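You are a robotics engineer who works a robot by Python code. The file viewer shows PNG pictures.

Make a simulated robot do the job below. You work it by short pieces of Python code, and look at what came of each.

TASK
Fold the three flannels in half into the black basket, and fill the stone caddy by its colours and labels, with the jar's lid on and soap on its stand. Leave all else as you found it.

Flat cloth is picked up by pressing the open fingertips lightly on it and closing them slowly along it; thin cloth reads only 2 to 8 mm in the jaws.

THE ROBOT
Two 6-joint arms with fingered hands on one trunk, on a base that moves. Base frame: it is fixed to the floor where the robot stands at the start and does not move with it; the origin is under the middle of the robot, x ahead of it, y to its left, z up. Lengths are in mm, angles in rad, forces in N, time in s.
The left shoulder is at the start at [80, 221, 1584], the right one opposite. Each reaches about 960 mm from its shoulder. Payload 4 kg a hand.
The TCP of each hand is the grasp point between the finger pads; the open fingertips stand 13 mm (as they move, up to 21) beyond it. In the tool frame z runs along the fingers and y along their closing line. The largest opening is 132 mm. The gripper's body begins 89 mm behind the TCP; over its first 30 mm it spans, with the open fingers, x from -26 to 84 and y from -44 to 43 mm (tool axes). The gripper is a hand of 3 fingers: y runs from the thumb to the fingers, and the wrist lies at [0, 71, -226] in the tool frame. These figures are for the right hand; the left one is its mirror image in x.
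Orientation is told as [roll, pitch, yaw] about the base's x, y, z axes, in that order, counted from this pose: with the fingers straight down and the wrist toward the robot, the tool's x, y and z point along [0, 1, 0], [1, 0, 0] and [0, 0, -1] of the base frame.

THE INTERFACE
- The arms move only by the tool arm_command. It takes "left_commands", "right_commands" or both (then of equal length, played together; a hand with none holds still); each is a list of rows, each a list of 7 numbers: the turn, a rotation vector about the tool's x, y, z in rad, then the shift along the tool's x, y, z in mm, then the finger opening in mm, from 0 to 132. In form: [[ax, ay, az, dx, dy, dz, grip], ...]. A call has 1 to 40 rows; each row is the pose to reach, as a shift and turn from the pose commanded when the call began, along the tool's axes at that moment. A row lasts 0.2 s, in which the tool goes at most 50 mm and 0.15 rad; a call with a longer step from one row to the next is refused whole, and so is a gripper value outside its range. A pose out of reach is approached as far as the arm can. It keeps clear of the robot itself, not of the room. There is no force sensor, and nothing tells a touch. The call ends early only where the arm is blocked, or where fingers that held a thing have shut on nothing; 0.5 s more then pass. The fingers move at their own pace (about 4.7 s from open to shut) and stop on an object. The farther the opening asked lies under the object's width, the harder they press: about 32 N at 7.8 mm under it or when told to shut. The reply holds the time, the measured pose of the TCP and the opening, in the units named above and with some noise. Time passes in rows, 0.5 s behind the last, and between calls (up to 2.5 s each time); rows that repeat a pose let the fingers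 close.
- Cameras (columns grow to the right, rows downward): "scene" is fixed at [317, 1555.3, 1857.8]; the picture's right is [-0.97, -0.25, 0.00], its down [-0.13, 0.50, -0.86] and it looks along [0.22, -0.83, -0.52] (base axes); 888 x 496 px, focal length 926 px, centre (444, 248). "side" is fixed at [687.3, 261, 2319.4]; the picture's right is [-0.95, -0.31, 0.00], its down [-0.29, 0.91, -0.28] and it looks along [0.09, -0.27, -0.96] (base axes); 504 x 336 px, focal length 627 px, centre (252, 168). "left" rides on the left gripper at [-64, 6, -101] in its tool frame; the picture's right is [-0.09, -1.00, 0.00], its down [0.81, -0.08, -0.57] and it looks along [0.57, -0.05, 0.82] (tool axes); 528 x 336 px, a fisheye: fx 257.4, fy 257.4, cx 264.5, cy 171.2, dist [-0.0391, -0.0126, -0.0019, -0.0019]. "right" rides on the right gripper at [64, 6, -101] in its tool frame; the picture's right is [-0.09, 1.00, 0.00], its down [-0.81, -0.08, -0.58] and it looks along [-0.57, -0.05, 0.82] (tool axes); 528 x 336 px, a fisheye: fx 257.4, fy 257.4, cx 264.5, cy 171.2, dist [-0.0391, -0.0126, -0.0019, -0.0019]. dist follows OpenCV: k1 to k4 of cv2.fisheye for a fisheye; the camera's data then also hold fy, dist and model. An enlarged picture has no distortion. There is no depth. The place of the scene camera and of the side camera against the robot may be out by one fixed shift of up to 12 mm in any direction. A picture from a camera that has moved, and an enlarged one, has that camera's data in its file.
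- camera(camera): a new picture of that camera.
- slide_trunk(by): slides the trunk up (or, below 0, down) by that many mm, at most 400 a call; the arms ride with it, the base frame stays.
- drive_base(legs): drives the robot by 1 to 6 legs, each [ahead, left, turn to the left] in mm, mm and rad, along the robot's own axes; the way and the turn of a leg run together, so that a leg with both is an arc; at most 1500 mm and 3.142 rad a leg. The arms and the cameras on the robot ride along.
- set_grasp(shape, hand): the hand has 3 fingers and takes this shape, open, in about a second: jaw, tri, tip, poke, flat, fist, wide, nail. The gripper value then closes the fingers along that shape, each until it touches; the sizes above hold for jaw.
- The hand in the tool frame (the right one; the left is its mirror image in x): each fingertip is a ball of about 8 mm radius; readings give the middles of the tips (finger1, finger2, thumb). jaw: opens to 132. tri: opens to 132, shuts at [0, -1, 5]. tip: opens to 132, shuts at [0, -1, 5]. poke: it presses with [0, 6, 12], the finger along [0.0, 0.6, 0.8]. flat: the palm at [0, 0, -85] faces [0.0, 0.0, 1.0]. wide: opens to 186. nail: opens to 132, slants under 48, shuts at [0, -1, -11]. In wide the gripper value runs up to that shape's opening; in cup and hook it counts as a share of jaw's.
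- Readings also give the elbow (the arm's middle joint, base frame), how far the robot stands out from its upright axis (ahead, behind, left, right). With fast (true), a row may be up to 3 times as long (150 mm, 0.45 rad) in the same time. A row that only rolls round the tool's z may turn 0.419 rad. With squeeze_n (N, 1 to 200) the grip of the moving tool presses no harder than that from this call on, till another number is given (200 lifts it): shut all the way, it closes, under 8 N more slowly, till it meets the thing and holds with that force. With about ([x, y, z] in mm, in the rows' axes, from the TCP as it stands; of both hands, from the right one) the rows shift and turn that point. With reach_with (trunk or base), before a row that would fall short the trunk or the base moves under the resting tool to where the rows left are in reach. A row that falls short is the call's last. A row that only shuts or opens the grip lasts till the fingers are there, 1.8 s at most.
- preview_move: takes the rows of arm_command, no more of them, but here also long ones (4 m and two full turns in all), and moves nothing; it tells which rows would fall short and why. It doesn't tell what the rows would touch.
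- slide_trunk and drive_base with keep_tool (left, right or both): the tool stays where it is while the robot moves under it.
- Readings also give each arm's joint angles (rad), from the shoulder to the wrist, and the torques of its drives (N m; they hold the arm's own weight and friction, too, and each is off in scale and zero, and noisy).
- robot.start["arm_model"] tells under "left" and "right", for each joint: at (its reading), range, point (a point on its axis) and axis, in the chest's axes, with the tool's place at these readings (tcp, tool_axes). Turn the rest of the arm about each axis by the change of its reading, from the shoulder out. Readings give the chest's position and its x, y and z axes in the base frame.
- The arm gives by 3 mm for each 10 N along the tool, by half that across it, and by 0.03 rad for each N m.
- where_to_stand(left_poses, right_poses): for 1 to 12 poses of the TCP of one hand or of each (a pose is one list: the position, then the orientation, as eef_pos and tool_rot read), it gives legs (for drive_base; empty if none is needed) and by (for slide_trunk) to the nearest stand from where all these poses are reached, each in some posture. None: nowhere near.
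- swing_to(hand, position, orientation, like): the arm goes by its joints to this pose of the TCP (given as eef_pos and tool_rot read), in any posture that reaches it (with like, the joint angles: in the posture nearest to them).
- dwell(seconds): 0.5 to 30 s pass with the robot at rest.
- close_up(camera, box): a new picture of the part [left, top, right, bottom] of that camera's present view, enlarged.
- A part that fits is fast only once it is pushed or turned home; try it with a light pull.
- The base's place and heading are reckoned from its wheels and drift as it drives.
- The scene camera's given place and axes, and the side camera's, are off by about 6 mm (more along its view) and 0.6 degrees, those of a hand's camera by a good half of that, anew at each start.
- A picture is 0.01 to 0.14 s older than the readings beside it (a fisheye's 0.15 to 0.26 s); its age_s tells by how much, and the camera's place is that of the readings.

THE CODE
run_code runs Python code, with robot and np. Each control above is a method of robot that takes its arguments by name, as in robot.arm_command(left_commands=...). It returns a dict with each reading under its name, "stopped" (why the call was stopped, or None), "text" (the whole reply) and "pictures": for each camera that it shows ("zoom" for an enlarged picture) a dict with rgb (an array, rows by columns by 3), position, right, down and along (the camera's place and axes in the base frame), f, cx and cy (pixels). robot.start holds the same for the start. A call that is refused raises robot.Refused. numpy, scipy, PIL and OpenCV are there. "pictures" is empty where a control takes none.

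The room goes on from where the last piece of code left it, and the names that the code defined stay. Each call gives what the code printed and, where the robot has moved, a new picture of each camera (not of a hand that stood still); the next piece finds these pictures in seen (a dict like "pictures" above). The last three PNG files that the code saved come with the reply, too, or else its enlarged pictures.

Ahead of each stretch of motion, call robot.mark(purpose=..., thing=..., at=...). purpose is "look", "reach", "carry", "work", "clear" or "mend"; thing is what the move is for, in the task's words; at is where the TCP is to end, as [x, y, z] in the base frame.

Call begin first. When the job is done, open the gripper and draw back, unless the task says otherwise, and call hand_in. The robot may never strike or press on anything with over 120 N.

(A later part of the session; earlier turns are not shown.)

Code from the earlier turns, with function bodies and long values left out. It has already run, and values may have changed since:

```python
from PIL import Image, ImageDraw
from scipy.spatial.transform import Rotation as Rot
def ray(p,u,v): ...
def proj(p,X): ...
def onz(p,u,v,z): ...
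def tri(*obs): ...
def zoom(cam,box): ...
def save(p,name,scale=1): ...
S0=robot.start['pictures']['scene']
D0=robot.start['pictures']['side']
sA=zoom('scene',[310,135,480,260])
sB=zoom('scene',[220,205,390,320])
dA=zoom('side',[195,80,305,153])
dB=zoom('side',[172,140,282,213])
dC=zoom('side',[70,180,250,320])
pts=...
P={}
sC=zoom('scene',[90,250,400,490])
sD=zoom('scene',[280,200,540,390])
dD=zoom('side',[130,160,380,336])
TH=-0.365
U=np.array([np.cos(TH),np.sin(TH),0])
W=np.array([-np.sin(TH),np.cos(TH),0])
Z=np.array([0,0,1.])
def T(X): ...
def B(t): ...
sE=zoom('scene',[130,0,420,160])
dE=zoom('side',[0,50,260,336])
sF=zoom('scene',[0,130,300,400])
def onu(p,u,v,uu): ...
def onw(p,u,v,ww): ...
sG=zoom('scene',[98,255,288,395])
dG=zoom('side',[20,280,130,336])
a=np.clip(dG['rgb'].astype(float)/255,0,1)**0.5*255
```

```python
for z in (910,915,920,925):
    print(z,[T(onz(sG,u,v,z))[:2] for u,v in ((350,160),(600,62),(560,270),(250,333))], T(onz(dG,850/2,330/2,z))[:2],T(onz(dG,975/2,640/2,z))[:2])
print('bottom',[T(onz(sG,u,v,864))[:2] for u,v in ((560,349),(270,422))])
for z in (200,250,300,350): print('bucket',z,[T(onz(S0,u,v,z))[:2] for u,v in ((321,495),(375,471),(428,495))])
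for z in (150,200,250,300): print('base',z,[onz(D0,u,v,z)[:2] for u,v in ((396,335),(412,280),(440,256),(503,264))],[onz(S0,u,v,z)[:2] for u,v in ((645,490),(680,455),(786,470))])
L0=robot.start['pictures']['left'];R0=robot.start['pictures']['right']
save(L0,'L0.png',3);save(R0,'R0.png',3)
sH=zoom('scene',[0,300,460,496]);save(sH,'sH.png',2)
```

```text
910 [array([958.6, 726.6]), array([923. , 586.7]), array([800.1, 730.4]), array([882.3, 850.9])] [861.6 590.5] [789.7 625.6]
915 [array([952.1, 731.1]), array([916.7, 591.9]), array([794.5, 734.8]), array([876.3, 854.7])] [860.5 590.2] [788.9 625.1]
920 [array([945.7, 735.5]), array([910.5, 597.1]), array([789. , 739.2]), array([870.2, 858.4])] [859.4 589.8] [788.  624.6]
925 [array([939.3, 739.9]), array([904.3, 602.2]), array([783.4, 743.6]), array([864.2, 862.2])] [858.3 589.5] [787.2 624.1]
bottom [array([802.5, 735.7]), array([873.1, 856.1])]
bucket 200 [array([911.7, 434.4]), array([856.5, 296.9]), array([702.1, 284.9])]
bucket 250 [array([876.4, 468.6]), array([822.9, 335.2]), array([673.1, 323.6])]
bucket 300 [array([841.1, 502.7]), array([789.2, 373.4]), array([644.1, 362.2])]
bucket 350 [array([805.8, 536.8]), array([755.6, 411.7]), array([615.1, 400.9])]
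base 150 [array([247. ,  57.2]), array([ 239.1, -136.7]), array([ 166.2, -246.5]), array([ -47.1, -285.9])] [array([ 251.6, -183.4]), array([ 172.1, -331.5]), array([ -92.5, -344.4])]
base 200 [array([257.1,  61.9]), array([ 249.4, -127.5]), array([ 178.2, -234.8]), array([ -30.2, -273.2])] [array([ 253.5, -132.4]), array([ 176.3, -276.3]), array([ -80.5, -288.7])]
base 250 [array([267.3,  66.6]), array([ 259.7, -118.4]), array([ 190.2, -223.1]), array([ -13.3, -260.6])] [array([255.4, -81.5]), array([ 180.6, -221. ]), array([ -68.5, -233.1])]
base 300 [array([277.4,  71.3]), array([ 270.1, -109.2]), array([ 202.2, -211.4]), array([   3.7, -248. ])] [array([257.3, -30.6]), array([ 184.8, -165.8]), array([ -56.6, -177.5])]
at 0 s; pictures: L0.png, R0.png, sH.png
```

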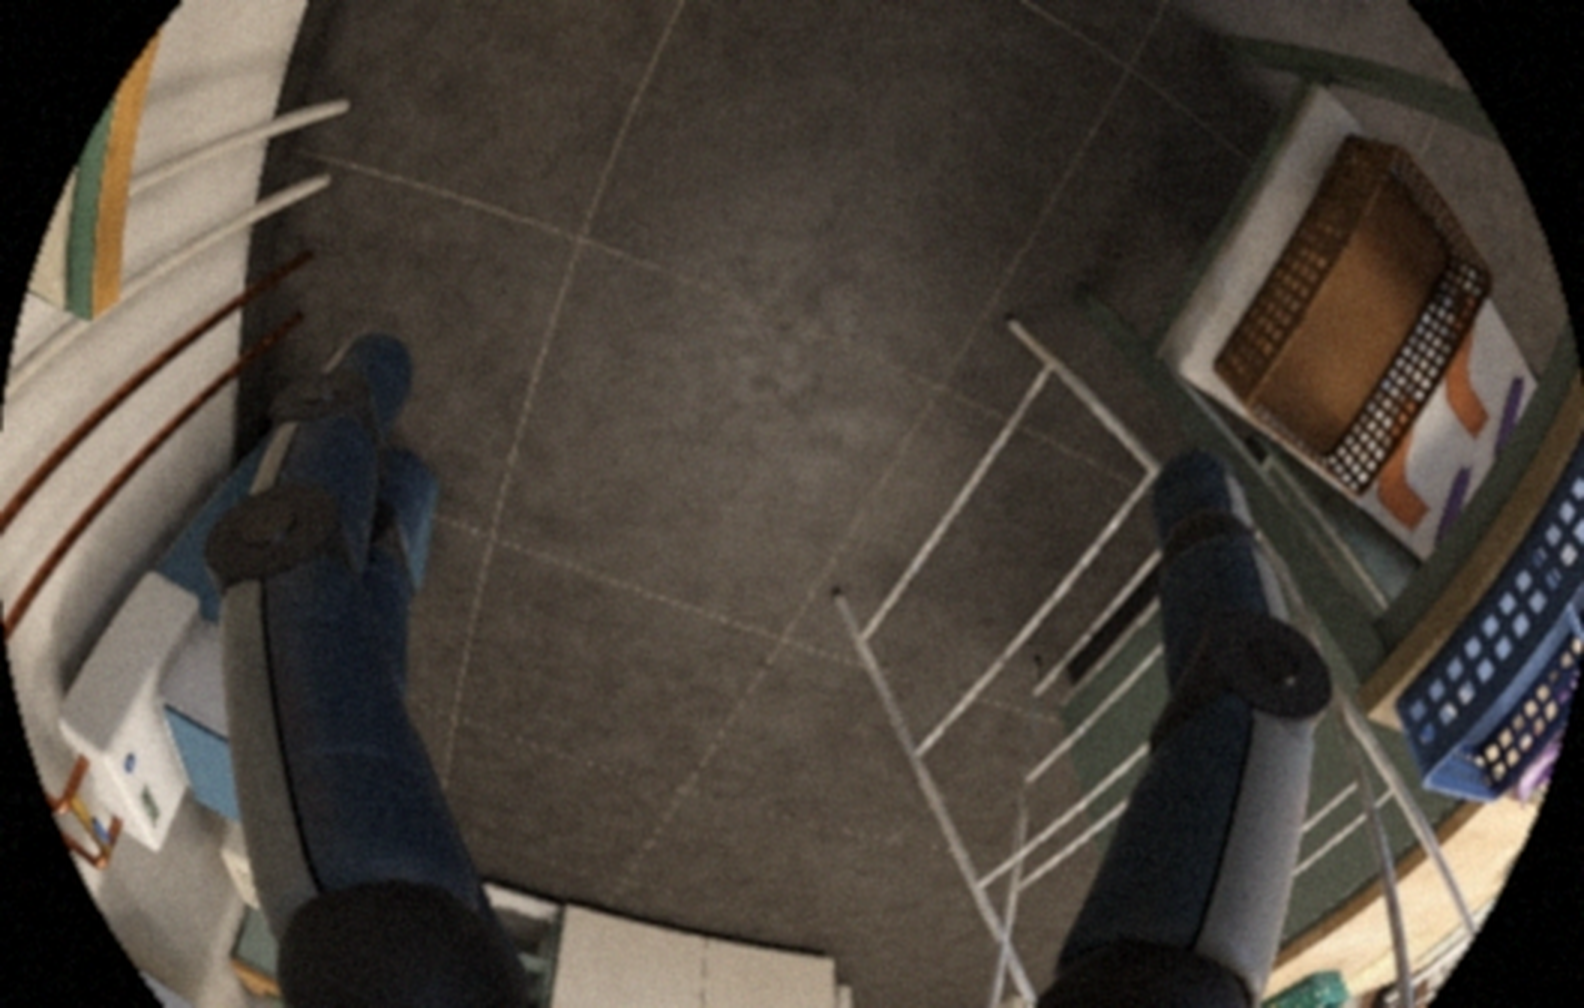

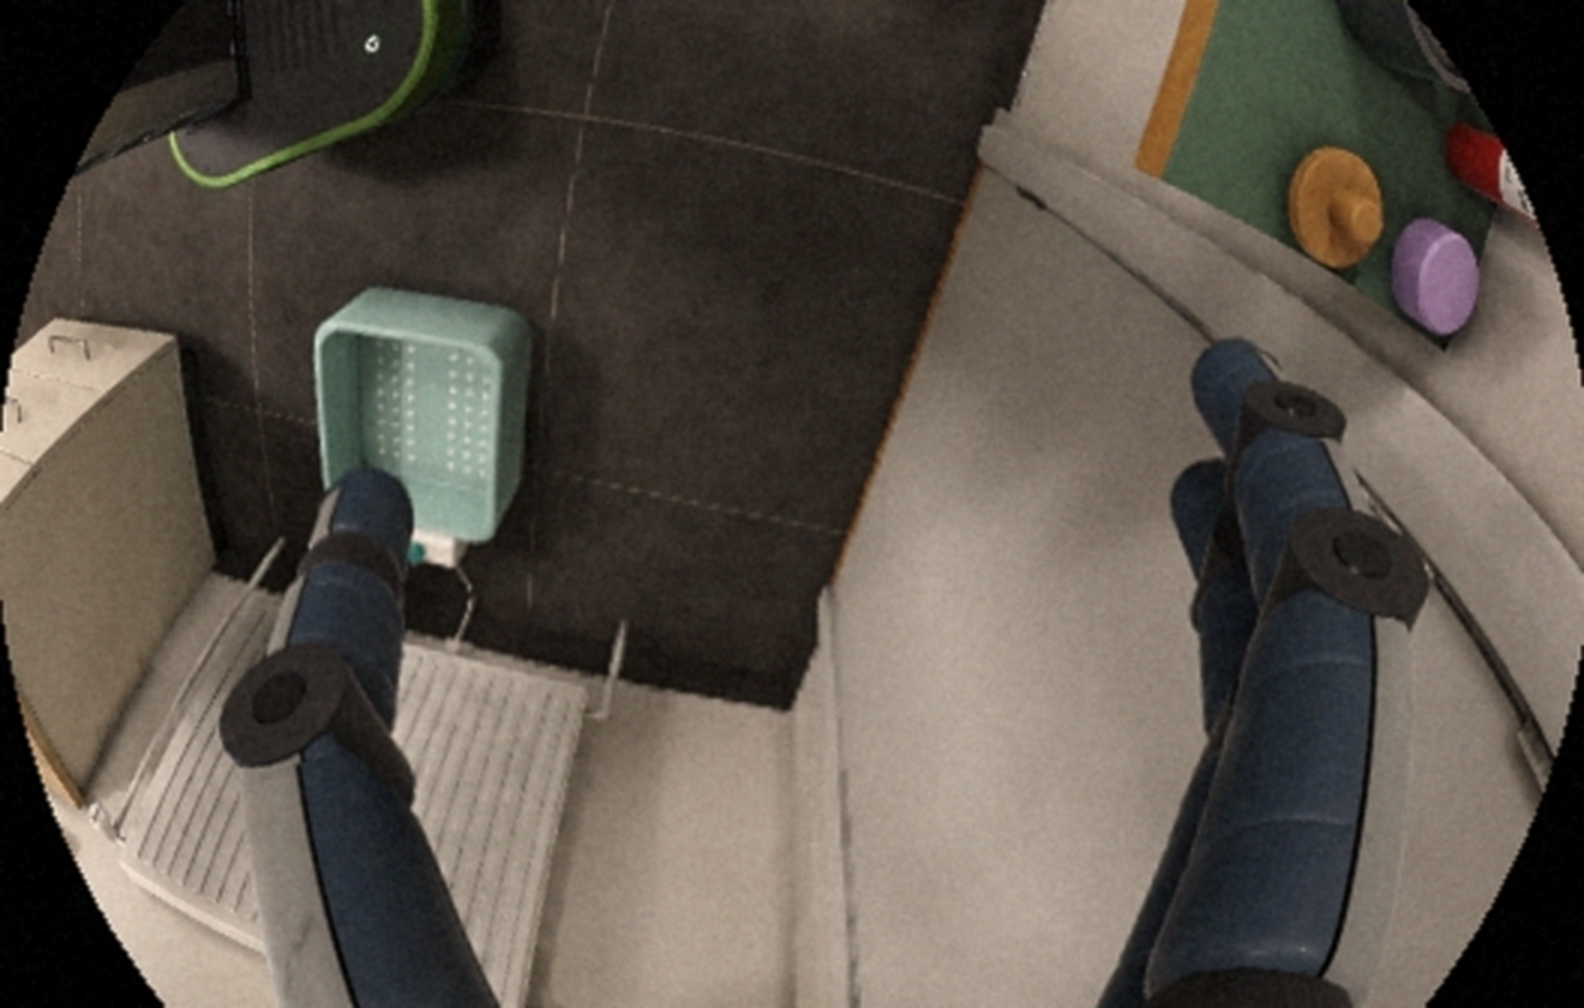

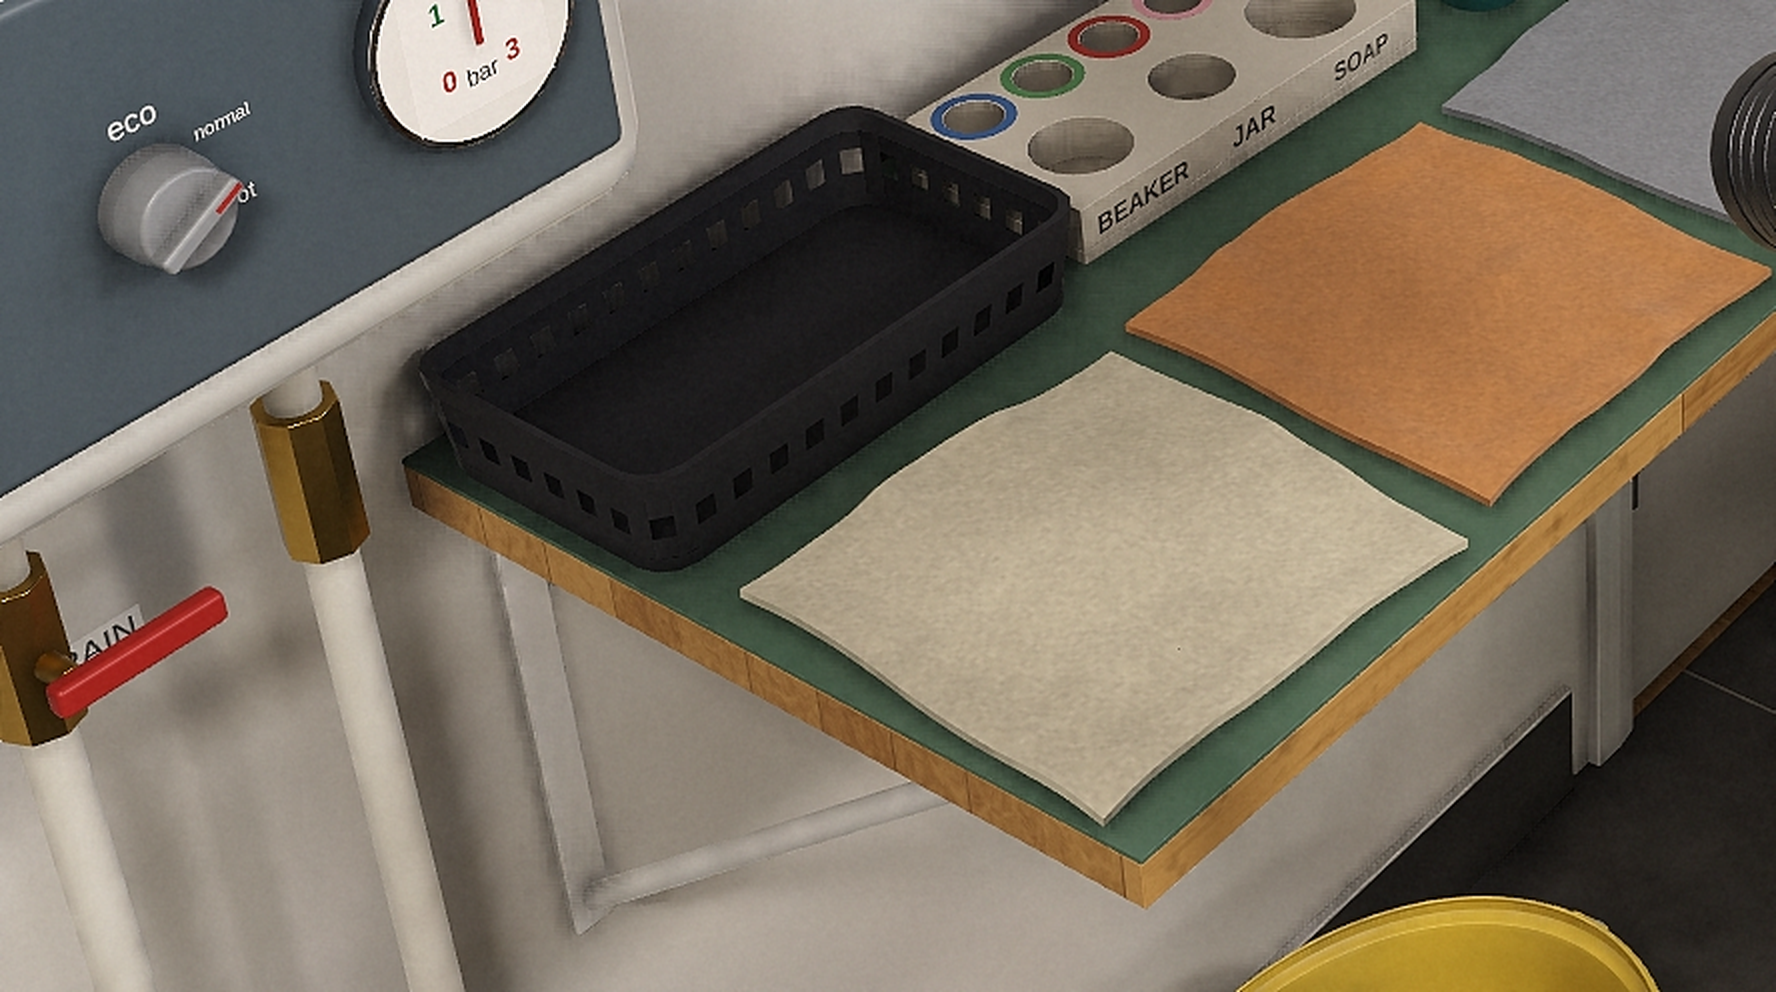

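```python
for n,(u,v) in dict(rack1=(1012,322),rack2=(838,594),shelf=(1085,295),p1=(348,104),p2=(328,180),p3=(312,257),p4=(300,317),wall=(275,150)).items(): print(n,T(onz(L0,u/3,v/3,0)))
for z in (100,200,300): print('unit',z,T(onz(L0,1160/3,355/3,z)),T(onz(L0,1315/3,85/3,z)))
# pipe 1 plane from the scene camera x plane from left camera
def plane(p,a,b):
    o,d1=ray(p,*a);_,d2=ray(p,*b);n=np.cross(d1,d2);return n/np.linalg.norm(n),o
for nm,s,l in (('p1',((332/2,570/2),(422/2,985/2)),((348/3,104/3),(135/3,183/3))),('p2',((55/2,770/2),(115/2,985/2)),((328/3,180/3),(10/3,385/3)))):
    n1,o1=plane(sH,*s);n2,o2=plane(L0,*l)
    for z in (300,800): print(nm,T(np.linalg.solve(np.array([n1,n2,Z]),[n1@o1,n2@o2,z])))
AM=robot.start['arm_model']
from scipy.optimize import least_squares
IDX=[0,1,3,4,5,6]
def fk(h,q):
    m=AM[h];R=np.eye(3);t=np.zeros(3);pts=[];axs=[]
    for i in range(7):
        a=np.array(m['axis'][i],float);p=np.array(m['point'][i],float)
        pts.append(R@p+t);axs.append(R@a)
        if np.linalg.norm(a)<.5: continue
        r=Rot.from_rotvec(a/np.linalg.norm(a)*(q[i]-m['at'][i])).as_matrix()
        t=R@(p-r@p)+t;R=R@r
    return R@np.array(m['tcp'])+t, R@np.array(m['tool_axes']).T, np.array(pts),np.array(axs)
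RD=np.array([[0,1,0],[1,0,0],[0,0,-1.]]).T
def Rrpy(rpy): return Rot.from_euler('xyz',rpy).as_matrix()@RD
def rpyR(R): return Rot.from_matrix(R@RD.T).as_euler('xyz')
def ik(h,p,R,q0):
    rg=np.array(AM[h]['range'])[IDX]
    def f(x):
        q=np.zeros(7);q[IDX]=x;a,b,_,_=fk(h,q)
        return np.r_[a-p,200*Rot.from_matrix(b@R.T).as_rotvec()]
    x0=np.clip(np.array(q0)[IDX],rg[:,0]+1e-3,rg[:,1]-1e-3)
    s=least_squares(f,x0,bounds=(rg[:,0],rg[:,1]),max_nfev=60)
    q=np.zeros(7);q[IDX]=s.x;return q,np.linalg.norm(s.fun)
def ikall(h,p,R):
    out=[]
    for j5,j6,j7 in ((0,-1.5,0),(0,-.7,2.5),(0,-.7,-2.5),(2,1,0),(-2,1,0),(1,1,2),(-1,1,-2),(1,1,-2),(-1,1,2),(1,-1,1.5),(-1,-1,-1.5),(-1,-1,1.5),(1,-1,-1.5)):
        q,e=ik(h,p,R,[0,.6,0,1,j5,j6,j7])
        if e<1 and not any(np.abs(q-o).max()<.05 for o in out): out.append(q)
    return out
def Rz(a): return Rot.from_rotvec([0,0,a]).as_matrix()
def Ry(a): return Rot.from_rotvec([0,a,0]).as_matrix()
def Rx(a): return Rot.from_rotvec([a,0,0]).as_matrix()
d2r=np.pi/180
np.set_printoptions(precision=2)
for yaw,pit in ((0,0),(0,-15),(0,-30),(180,0),(150,0),(90,0),(90,-25),(-90,0),(45,0)):
    R=Ry(pit*d2r)@Rz(yaw*d2r)@RD
    print(yaw,pit,[q[IDX] for q in ikall('right',np.array([500,-85,-540.]),R)])
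```

```text
rack1 [-254.8  872.3    0. ]
rack2 [-269.5 1475.9    0. ]
shelf [-334.9  772.8    0. ]
p1 [849.1 957.4   0. ]
p2 [ 847.3 1090.9    0. ]
p3 [ 845.5 1232.7    0. ]
p4 [ 849.3 1352.2    0. ]
wall [ 979.4 1068.2    0. ]
unit 100 [-448.5  775.   100. ] [-429.4  246.5  100. ]
unit 200 [-380.3  763.   200. ] [-363.1  287.7  200. ]
unit 300 [-312.   751.1  300. ] [-296.8  328.9  300. ]
p1 [884.9 974.  300. ]
p1 [870.8 966.1 800. ]
p2 [ 872.8 1108.1  300. ]
p2 [ 861.5 1099.   800. ]
0 0 []
0 -15 []
0 -30 []
180 0 [array([-0.37,  0.01,  1.85, -0.25, -1.2 , -2.76])]
150 0 [array([-0.44,  0.06,  1.78, -0.56, -1.43, -2.21]), array([-0.44,  0.06,  1.78,  2.58,  1.43,  0.93])]
90 0 []
90 -25 [array([-0.56,  0.02,  1.77, -0.82, -1.79, -1.04]), array([-0.56,  0.02,  1.77,  2.32,  1.79,  2.1 ])]
-90 0 [array([-0.15,  0.14,  1.69,  0.69, -1.67,  1.86]), array([-0.15,  0.14,  1.69, -2.45,  1.67, -1.29])]
45 0 []
at 0 s; pictures: none, as the robot has not moved
```

```python
import time
t0=time.time()
rs=[robot.camera(camera='side') for _ in range(4)]
print(time.time()-t0, rs[0].keys()); print(rs[0]['text'])
def mir(R): 
    M=np.diag([1,-1,1.]); return M@R@np.diag([-1,1,1.])
def Rt(yaw=180,pit=0,roll=0):
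    # table-frame orientation; pit>0: fingers point toward the wall; roll>0: fingers point to the left
    return Rx(roll*d2r)@Ry(-pit*d2r)@Rz(yaw*d2r)@RD
for ub,dz in ((200,-100),(230,-100),(230,-50),(250,0)):
  print(ub,dz)
  for (u,z,pit) in ((650,880,0),(650,1050,0),(830,1040,10),(925,890,15),(925,890,25),(900,1000,20)):
    out=[]
    for roll in (0,8):
        qs=ikall('right',np.array([u-ub-5,-65,z-1584-dz]),Rt(180,pit,roll))
        out.append([q[IDX] for q in qs if abs(q[4])<1.6])
    print('  ',u,z,pit,out)
```

```text
0.8309698104858398 dict_keys(['stopped', 'text', 'taken', 'pictures'])
taken
200 -100
   650 880 0 [[array([-0.48, -0.12,  1.79, -0.35, -1.06, -2.58])], [array([-0.4 , -0.16,  1.82, -0.18, -0.98, -2.65])]]
   650 1050 0 [[array([-0.48, -0.01,  2.19, -0.3 , -1.55, -2.75])], [array([-0.4 , -0.04,  2.22, -0.15, -1.49, -2.74])]]
   830 1040 10 [[array([-0.34,  0.29,  1.73, -0.28, -1.19, -2.81])], [array([-0.28,  0.26,  1.76, -0.14, -1.15, -2.8 ])]]
   925 890 15 [[array([-0.29,  0.48,  0.97, -0.46, -0.56, -2.57])], [array([-0.24,  0.45,  1.  , -0.25, -0.51, -2.67])]]
   925 890 25 [[array([-0.31,  0.39,  1.04, -0.76, -0.42, -2.29])], [array([-0.27,  0.36,  1.07, -0.56, -0.35, -2.37])]]
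   900 1000 20 [[array([-0.32,  0.34,  1.47, -0.38, -0.82, -2.71])], [array([-0.27,  0.31,  1.5 , -0.23, -0.78, -2.72])]]
230 -100
   650 880 0 [[array([-0.53, -0.19,  1.86, -0.38, -1.08, -2.53])], [array([-0.44, -0.23,  1.89, -0.21, -0.98, -2.6 ])]]
   650 1050 0 [[array([-0.53, -0.07,  2.26, -0.33, -1.57, -2.72])], [array([-0.44, -0.11,  2.3 , -0.18, -1.5 , -2.7 ])]]
   830 1040 10 [[array([-0.36,  0.22,  1.83, -0.29, -1.22, -2.8 ])], [array([-0.3 ,  0.19,  1.86, -0.15, -1.18, -2.78])]]
   925 890 15 [[array([-0.31,  0.38,  1.13, -0.45, -0.62, -2.58])], [array([-0.26,  0.35,  1.16, -0.25, -0.57, -2.67])]]
   925 890 25 [[array([-0.33,  0.29,  1.18, -0.72, -0.46, -2.33])], [array([-0.28,  0.27,  1.2 , -0.54, -0.4 , -2.39])]]
   900 1000 20 [[array([-0.34,  0.26,  1.58, -0.39, -0.86, -2.71])], [array([-0.29,  0.24,  1.61, -0.24, -0.82, -2.71])]]
230 -50
   650 880 0 [[array([-0.53, -0.18,  1.7 , -0.41, -0.94, -2.47])], [array([-0.44, -0.22,  1.73, -0.24, -0.84, -2.56])]]
   650 1050 0 [[array([-0.53, -0.13,  2.16, -0.33, -1.41, -2.67])], [array([-0.44, -0.18,  2.2 , -0.18, -1.34, -2.67])]]
   830 1040 10 [[array([-0.36,  0.18,  1.73, -0.31, -1.09, -2.75])], [array([-0.3 ,  0.15,  1.76, -0.16, -1.04, -2.76])]]
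   925 890 15 [[array([-0.31,  0.43,  0.9 , -0.6 , -0.46, -2.41])], [array([-0.26,  0.4 ,  0.94, -0.35, -0.4 , -2.56])]]
   925 890 25 [[array([-0.33,  0.34,  0.95, -1.04, -0.35, -1.98])], [array([-0.28,  0.32,  0.98, -0.87, -0.26, -2.04])]]
   900 1000 20 [[array([-0.34,  0.25,  1.45, -0.44, -0.73, -2.63])], [array([-0.29,  0.22,  1.48, -0.28, -0.68, -2.66])]]
250 0
   650 880 0 [[array([-0.56, -0.19,  1.57, -0.49, -0.82, -2.34])], [array([-0.47, -0.23,  1.59, -0.31, -0.7 , -2.46])]]
   650 1050 0 [[array([-0.56, -0.22,  2.09, -0.37, -1.28, -2.58])], [array([-0.47, -0.26,  2.12, -0.21, -1.18, -2.61])]]
   830 1040 10 [[array([-0.38,  0.11,  1.67, -0.35, -0.98, -2.69])], [array([-0.32,  0.08,  1.7 , -0.19, -0.92, -2.71])]]
   925 890 15 [[array([-0.32,  0.44,  0.71, -0.89, -0.34, -2.09])], [array([-0.27,  0.41,  0.75, -0.6 , -0.25, -2.29])]]
   925 890 25 [[array([-0.35,  0.37,  0.74,  1.59,  0.31,  1.71]), array([-0.35,  0.37,  0.74, -1.56, -0.31, -1.43])], [array([-0.3 ,  0.34,  0.78, -1.58, -0.21, -1.3 ]), array([-0.3 ,  0.34,  0.78,  1.56,  0.21,  1.84])]]
   900 1000 20 [[array([-0.35,  0.2 ,  1.37, -0.54, -0.63, -2.51])], [array([-0.3 ,  0.18,  1.4 , -0.36, -0.56, -2.56])]]
at 0 s; pictures: none, as the robot has not moved
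```

```python
ST=dict(robot.start)   # last readings
CMD={}
def meas(h,st=None):
    st=st or ST
    return np.array(st[h+'_eef_pos'],float),Rrpy(st[h+'_tool_rot'])
def sync(hs=('left','right')):
    for h in hs: CMD[h]=meas(h)
sync()
GR={'left':132,'right':132}
def chest(st=None):
    st=st or ST
    return np.array(st['chest position'],float),np.array(st['chest axes'],float).T
def rows_of(h,path):
    p0,R0_=CMD[h];rows=[];prev=np.zeros(3)
    for p,R,g in path:
        rv=Rot.from_matrix(R0_.T@R).as_rotvec();n=np.linalg.norm(rv)
        if n>2:
            alt=rv*(1-2*np.pi/n)
            if np.linalg.norm(alt-prev)<np.linalg.norm(rv-prev): rv=alt
        prev=rv
        rows.append([float(x) for x in np.r_[rv,R0_.T@(p-p0),g]])
    return rows
def show(r,hs=('left','right')):
    print('t',r['clock'],'stopped:',r['stopped'],'base',r['robot x, y, heading'],'chest z',r['chest position'][2])
    for h in hs:
        p,R=meas(h,r);print(' ',h,'T',T(p),'err',T(p-CMD[h][0]),'rot',Rot.from_matrix(R@CMD[h][1].T).as_rotvec().round(3).tolist(),'w',r[h+'_gripper_width'],'tips',r[h+'_fingertips'],'\n     q',r[h+'_joint angles'],'tq',r[h+'_joint torques'])
LOG=[]
def play(paths,preview=False,quiet=False,**kw):
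    global ST
    args={h+'_commands':rows_of(h,pa) for h,pa in paths.items()}
    if preview:
        r=robot.preview_move(**args);print(r['text']);return r
    r=robot.arm_command(**args,**kw)
    ST=r;LOG.append(r)
    for h,pa in paths.items(): CMD[h]=(pa[-1][0].copy(),pa[-1][1].copy());GR[h]=pa[-1][2]
    if not quiet: show(r,list(paths))
    if r['stopped']: print(r['text'])
    return r
def steps(path,h):
    pp=[CMD[h]]+[(p,R) for p,R,g in path]
    return max(np.linalg.norm(a[0]-b[0]) for a,b in zip(pp,pp[1:])),max(Rot.from_matrix(a[1].T@b[1]).magnitude() for a,b in zip(pp,pp[1:]))
sm=lambda s: np.clip(s,0,1)**2*(3-2*np.clip(s,0,1))
def trap(s,a=.2):
    s=float(np.clip(s,0,1));v=1/(1-a)
    return v*s*s/(2*a) if s<a else (1-v*(1-s)**2/(2*a) if s>1-a else v*(s-a/2))
cp,cR=chest()
paths={}
N=30
for h,sg in (('left',1),('right',-1)):
    q0=np.array(ST[h+'_joint angles']);q0[5]=max(q0[5],-2.0)
    q1=[q for q in ikall(h,np.array([435,sg*70,-464.]),Rt()) if abs(q[4])<1.5][0]
    pa=[]
    for i in range(1,N+1):
        s=trap(i/N,.12);q=q0+(q1-q0)*s
        q[0]=q0[0]+(q1[0]-q0[0])*s**2
        p,R,_,_=fk(h,q);pa.append((cp+cR@p,cR@R,132+(46-132)*min(1,i/22)))
    paths[h]=pa;print(h,q1,steps(pa,h))
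for a,b in list(zip(paths['left'],paths['right']))[::3]: print(a[0],b[0],T(b[0]),b[1][:,2])
play(paths,preview=True);
```

```text
left [-0.48 -0.08  0.    2.17 -0.3  -1.46 -2.73] (np.float64(29.97706387240712), 0.15422322535788766)
right [-0.48 -0.07  0.    2.16 -0.31 -1.46 -2.72] (np.float64(16.777376568811952), 0.13944610414370037)
[441.72 594.32 996.14] [ 619.76 -315.4   995.83] [691.52 -73.4  995.83] [ 0.03  0.   -1.  ]
[450.85 580.56 996.9 ] [ 630.42 -300.49  992.35] [696.16 -55.67 992.35] [ 0.11  0.1  -0.99]
[ 467.49  549.76 1001.96] [ 636.93 -271.81  994.37] [691.99 -26.56 994.37] [ 0.18  0.24 -0.95]
[ 485.37  506.43 1010.68] [ 631.46 -237.07 1002.33] [ 674.49    3.95 1002.33] [ 0.19  0.36 -0.91]
[ 501.12  451.43 1022.15] [ 614.04 -199.61 1013.88] [ 644.84   32.72 1013.88] [ 0.14  0.44 -0.89]
[ 511.34  386.37 1035.82] [ 586.3  -163.15 1027.58] [ 605.92   56.88 1027.58] [ 0.05  0.47 -0.88]
[ 512.95  313.55 1051.56] [ 551.36 -130.91 1043.2 ] [ 561.76   74.52 1043.2 ] [-0.05  0.42 -0.9 ]
[ 503.36  235.62 1069.7 ] [ 513.11 -104.83 1061.72] [ 516.73   85.23 1061.72] [-0.11  0.32 -0.94]
[ 480.35  155.43 1090.96] [ 475.36  -85.06 1085.12] [ 474.41   90.23 1085.12] [-0.1   0.17 -0.98]
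[ 447.18   85.3  1113.05] [ 444.6   -71.63 1111.77] [ 440.88   91.79 1111.77] [-0.03  0.03 -1.  ]
every row is in reach
left fingertips at the last pose, as now bent (base frame): [[363.0, 82.0, 1115.0], [363.0, 58.0, 1115.0], [512.0, 70.0, 1115.0]]
right fingertips at the last pose, as now bent (base frame): [[362.0, -82.0, 1115.0], [362.0, -58.0, 1115.0], [511.0, -70.0, 1115.0]]
at 0 s; pictures: scene, side
```

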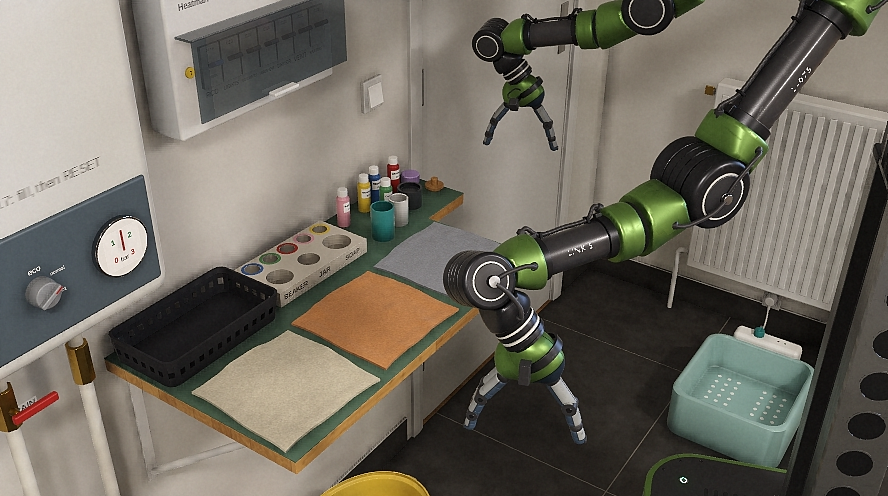

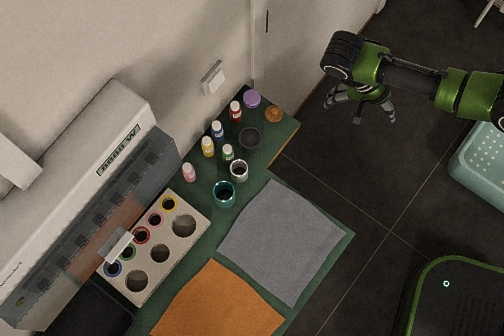

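```python
def tips(h,st=None):
    st=st or ST;p,R=meas(h,st);return [p+R@np.array(t) for t in st[h+'_fingertips']]
def zbox(cam,X,half,ref=None):
    p=ref or (S0 if cam=='scene' else D0);c=proj(p,X);H,Wd=p['rgb'].shape[:2]
    hw=half;hh=half*H/Wd
    x0=float(np.clip(c[0]-hw,0,Wd-2*hw));y0=float(np.clip(c[1]-hh,0,H-2*hh))
    return zoom(cam,[x0,y0,x0+2*hw,y0+2*hh])
def ov(p,pts,name,scale=1,gam=1,r=None,col=(255,0,0)):
    a=(np.clip(p['rgb']/255.,0,1)**gam*255).astype(np.uint8)
    im=Image.fromarray(a).resize((int(a.shape[1]*scale),int(a.shape[0]*scale)),Image.LANCZOS);d=ImageDraw.Draw(im)
    for X in pts:
        u,v=proj(p,X)*scale
        if r:
            rr=r*p['f']*scale/np.linalg.norm(np.array(X)-p['position']);d.ellipse([u-rr,v-rr,u+rr,v+rr],outline=col)
        else: d.ellipse([u-1,v-1,u+1,v+1],fill=col)
    im.save(name)
k1=zbox('scene',ST['left_eef_pos'],75);k2=zbox('scene',ST['right_eef_pos'],75);k3=zbox('side',ST['right_eef_pos'],44)
ov(k1,tips('left'),'k1.png',1.5,.6,8);ov(k2,tips('right'),'k2.png',1.5,.6,8);ov(k3,tips('right'),'k3.png',2,.6,8)
for p,h,s in ((k1,'left',1.5),(k2,'right',1.5),(k3,'right',2)): print([proj(p,x)*s for x in tips(h)])
```

```text
[array([214.15, 263.14]), array([184.6 , 364.28]), array([1151.54,  477.78])]
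[array([366. , 379.4]), array([386.83, 343.7 ]), array([960.9 , 419.03])]
[array([123.68, 293.66]), array([157.51, 189.93]), array([866.93, 450.16])]
at 0 s; pictures: k1.png, k2.png, k3.png
```

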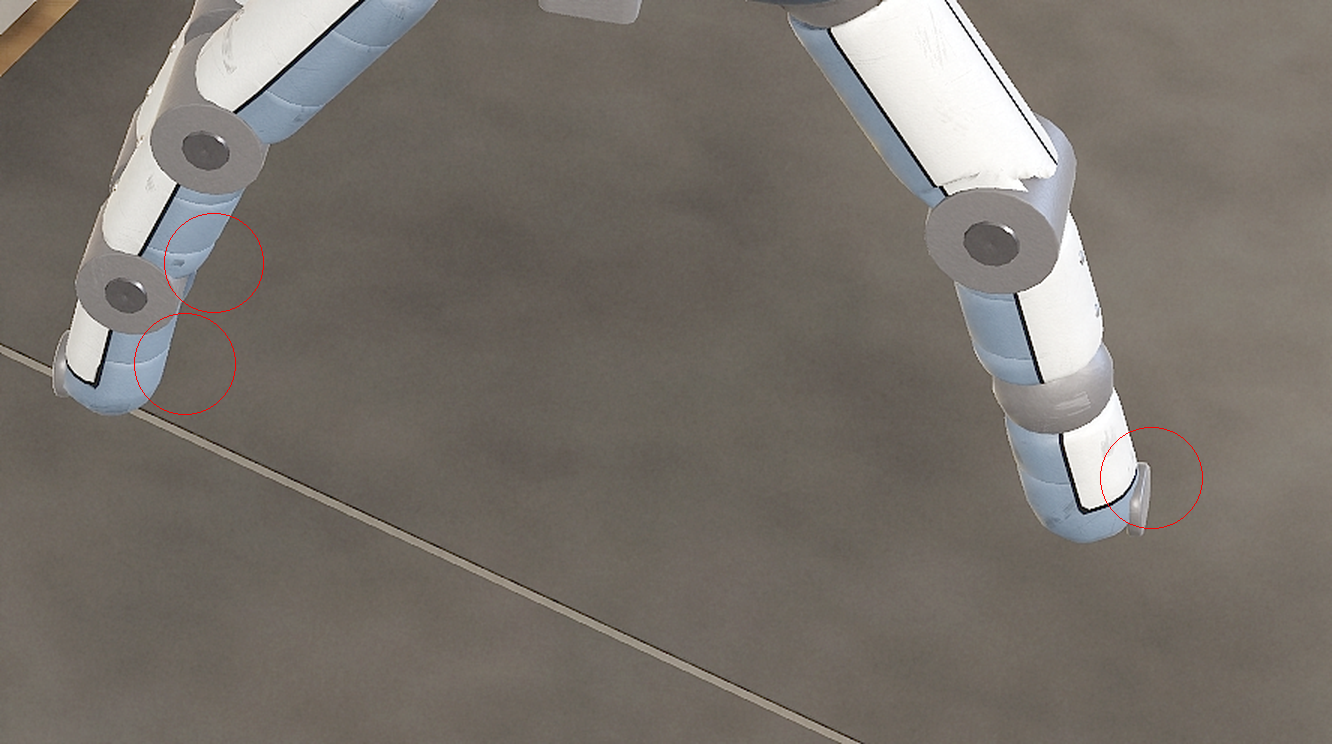

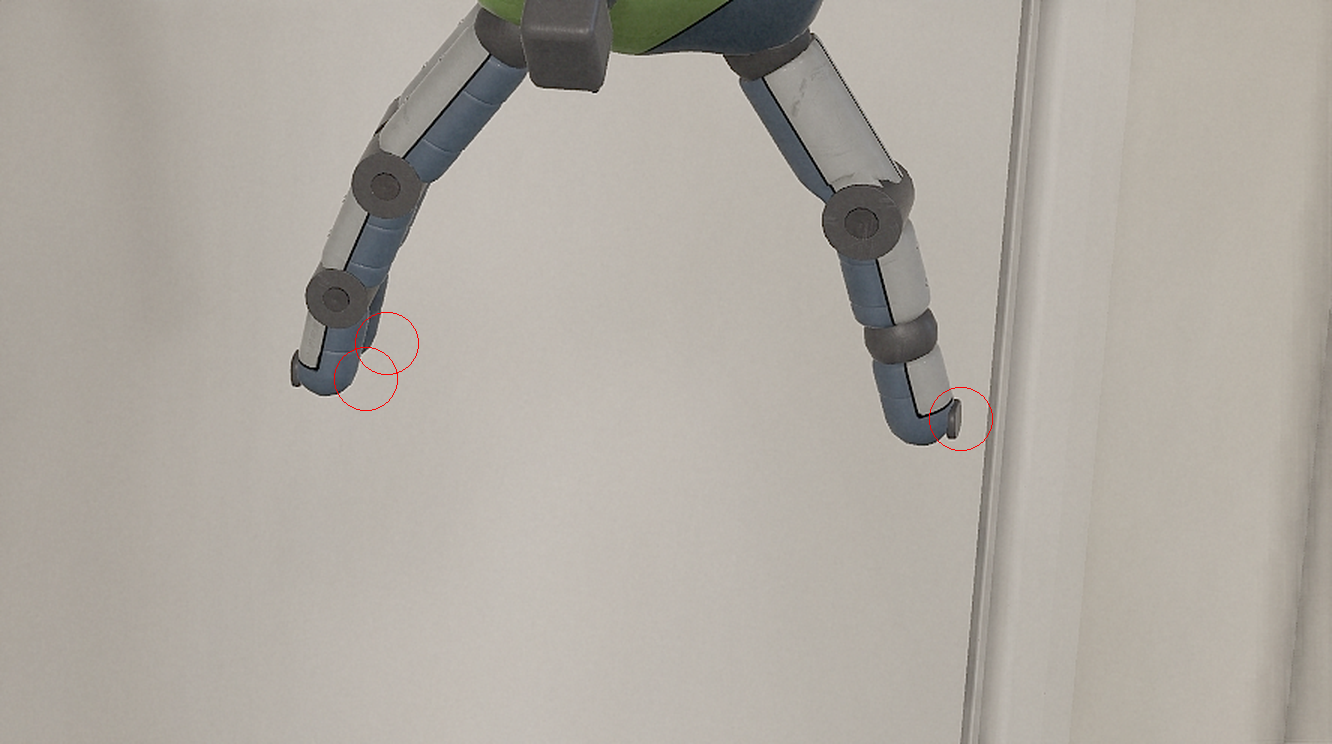

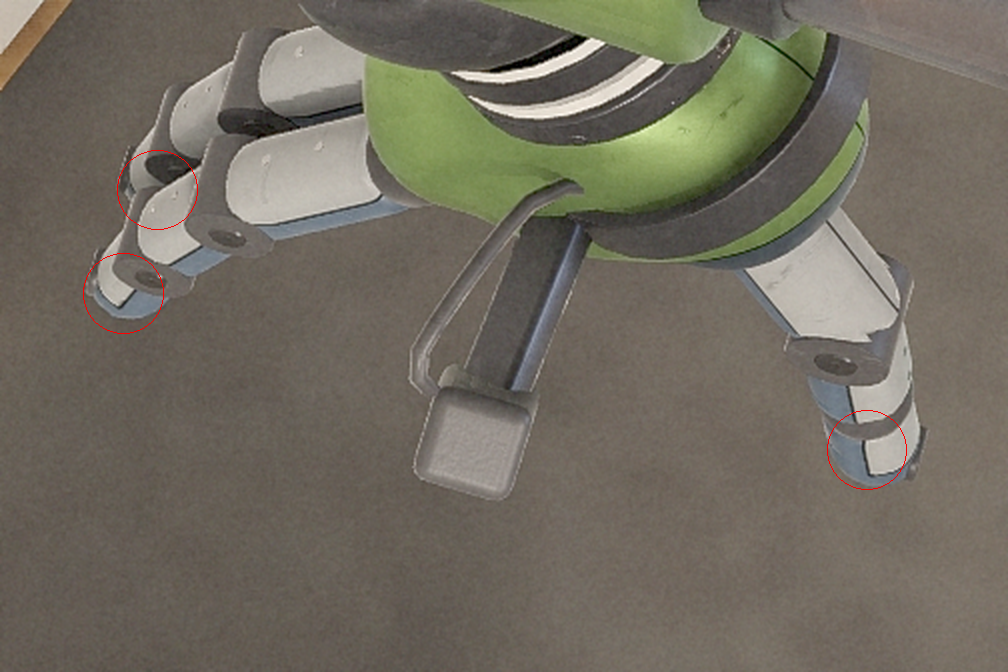

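```python
CAL=[(k1,tips('left')[1],113/1.5,364/1.5),(k1,tips('left')[2],1083/1.5,487/1.5),(k2,tips('right')[0],327/1.5,364/1.5),(k2,tips('right')[2],921/1.5,410/1.5),(k3,tips('right')[0],64,139.5),(k3,tips('right')[2],436.5,221.5)]
RT=Rz(TH)
def leg_to(x,y,th):
    x0,y0,t0=ST['robot x, y, heading'];d=Rz(-t0)[:2,:2]@np.array([x-x0,y-y0]);a=th-t0
    V=np.eye(2) if abs(a)<1e-6 else np.array([[np.sin(a),-(1-np.cos(a))],[1-np.cos(a),np.sin(a)]])/a
    v=np.linalg.solve(V,d);return [float(v[0]),float(v[1]),float(a)]
def drive(x,y,th,**kw):
    global ST
    r=robot.drive_base(legs=[leg_to(x,y,th)],**kw);ST=r;LOG.append(r);sync();show(r)
    if r['stopped']: print(r['text'])
    return r
def trunk(by,**kw):
    global ST
    r=robot.slide_trunk(by=by,**kw);ST=r;LOG.append(r);sync();show(r)
    if r['stopped']: print(r['text'])
    return r
def mark(p,t,at): robot.mark(purpose=p,thing=t,at=[float(x) for x in at])
N=32;paths={}
for h,sg in (('left',1),('right',-1)):
    q0=np.array(ST[h+'_joint angles']);q0[5]=max(q0[5],-2.0)
    q1=[q for q in ikall(h,np.array([435,sg*70,-464.]),Rt()) if abs(q[4])<1.5][0]
    pa=[]
    for i in range(1,N+1):
        s=trap(i/N,.12);q=q0+(q1-q0)*s
        q[0]=q0[0]+(q1[0]-q0[0])*s**2
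        p,R,_,_=fk(h,q);pa.append((cp+cR@p,cR@R,132+(46-132)*min(1,i/22)))
    paths[h]=pa;print(steps(pa,h))
mark('reach','grey flannel',B([650,250,1000]))
r=play(paths)
if not r['stopped']:
    b=B([210,250,0]);r=drive(b[0],b[1],TH)
    if not r['stopped']: r=trunk(-120)
```

```text
(np.float64(28.27613066680812), 0.14526721349396376)
(np.float64(15.726328319042517), 0.13095030299775656)
t 8.0 stopped: None base [-0.7, 0.3, 0.001] chest z 1583.6
  left T [ 383.49  221.8  1119.1 ] err [-0.84 -0.94  0.94] rot [0.001, 0.001, 0.002] w 45.8 tips [[-12.2, 31.4, 4.3], [12.1, 30.8, 4.9], [0.3, -32.1, 3.8]] 
     q [-0.485, -0.08, 0.0, 2.176, -0.305, -1.464, -2.723] tq [-0.33, 7.55, 0.11, 6.39, -0.25, 0.35, -0.05]
  right T [ 432.27   90.78 1119.6 ] err [-2.03 -1.18  1.34] rot [-0.001, -0.001, 0.0] w 44.9 tips [[12.2, 30.7, 6.2], [-11.8, 31.9, 5.8], [0.1, -32.1, 4.9]] 
     q [-0.49, -0.082, 0.0, 2.18, -0.311, -1.466, -2.721] tq [-0.07, 6.95, -0.21, 7.16, -0.17, 0.49, -0.06]
t 11.0 stopped: None base [283.7, 161.3, -0.366] chest z 1583.6
  left T [ 645.78  320.95 1119.8 ] err [0. 0. 0.] rot [0.0, 0.0, 0.0] w 45.8 tips [[-12.2, 31.4, 4.3], [12.1, 30.8, 4.9], [0.3, -32.1, 3.8]] 
     q [-0.485, -0.08, 0.0, 2.176, -0.307, -1.466, -2.723] tq [0.27, 7.71, 0.02, 6.53, -0.19, 0.62, -0.13]
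  right T [ 643.78  181.34 1119.9 ] err [0. 0. 0.] rot [0.0, 0.0, 0.0] w 44.9 tips [[12.2, 30.7, 6.2], [-11.8, 31.9, 5.8], [0.1, -32.1, 4.9]] 
     q [-0.492, -0.084, 0.0, 2.18, -0.311, -1.466, -2.719] tq [1.04, 7.94, -0.73, 6.5, -0.01, 0.67, -0.1]
t 13.0 stopped: None base [283.7, 161.3, -0.366] chest z 1463.4
  left T [646.7  320.77 999.7 ] err [0. 0. 0.] rot [0.0, 0.0, 0.0] w 45.8 tips [[-12.2, 31.4, 4.3], [12.1, 30.8, 4.9], [0.3, -32.1, 3.8]] 
     q [-0.487, -0.079, 0.0, 2.178, -0.307, -1.468, -2.721] tq [-0.6, 7.55, 0.12, 6.27, -0.28, 0.45, -0.09]
  right T [ 644.67  181.25 1000.2 ] err [0. 0. 0.] rot [0.0, 0.0, 0.0] w 44.9 tips [[12.2, 30.7, 6.2], [-11.8, 31.9, 5.8], [0.1, -32.1, 4.9]] 
     q [-0.49, -0.084, 0.0, 2.183, -0.311, -1.468, -2.721] tq [0.87, 8.31, -0.69, 6.8, -0.02, 0.52, -0.07]
at 13 s; pictures: scene, right, left, side
```

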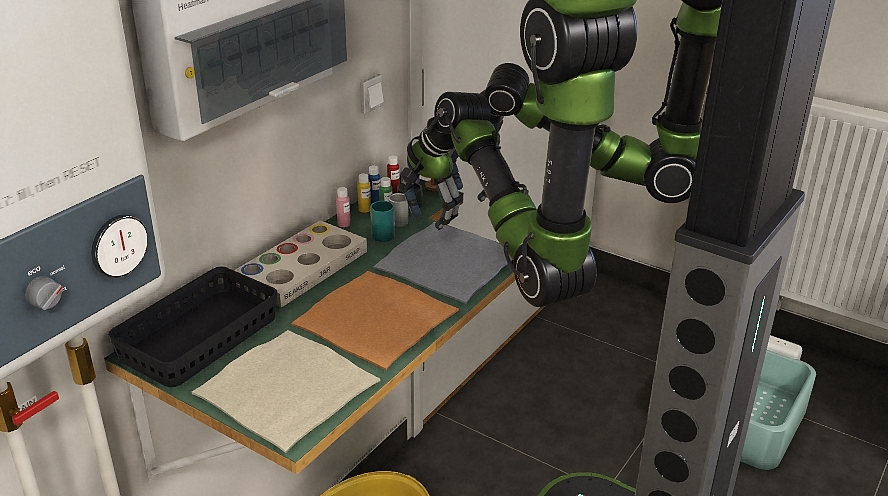

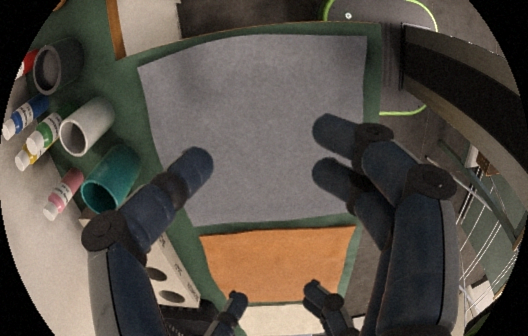

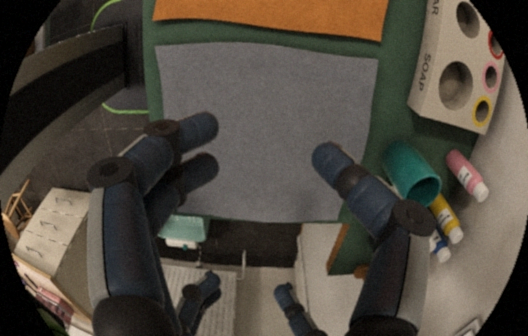

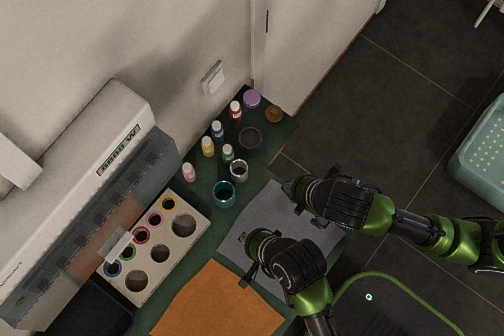

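```python
ST1=ST
R1=seen['right'];L1=seen['left']
def avg(cam,n=4):
    ps=[robot.camera(camera=cam)['pictures'][cam] for _ in range(n)]
    p=dict(ps[-1]);p['rgb']=np.mean([q['rgb'].astype(float) for q in ps],0).astype(np.uint8)
    for k in ('position','right','down','along'): p[k]=np.mean([q[k] for q in ps],0)
    return p,ps
R1,ps=avg('right');print([q['position'] for q in ps],[q['along'].round(4).tolist() for q in ps])
L1,ps=avg('left')
ov(R1,tips('right')+tips('left'),'R1.png',3,.7,8);ov(L1,tips('right')+tips('left'),'L1.png',3,.7,8)
z=zoom('left',[390,0,528,140]);print({a:(b if a!='rgb' else b.shape) for a,b in z.items()});save(z,'z.png',2)
```

```text
[array([ 638.7, -118.6, 1101.4]), array([ 638.7, -118.6, 1101.4]), array([ 638.7, -118.6, 1101.4]), array([ 638.7, -118.6, 1101.4])] [[0.2552, 0.516, -0.8176], [0.2552, 0.516, -0.8176], [0.2552, 0.516, -0.8176], [0.2552, 0.516, -0.8176]]
{'position': array([ 737.3,  132.9, 1099.7]), 'right': array([ 0.96, -0.27, -0.  ]), 'down': array([-0.22, -0.79,  0.57]), 'along': array([-0.16, -0.55, -0.82]), 'f': 262.7, 'cx': -35.5, 'cy': 563.2, 'age_s': 0.223, 'rgb': (528, 528, 3)}
at 13 s; pictures: R1.png, L1.png, z.png
```

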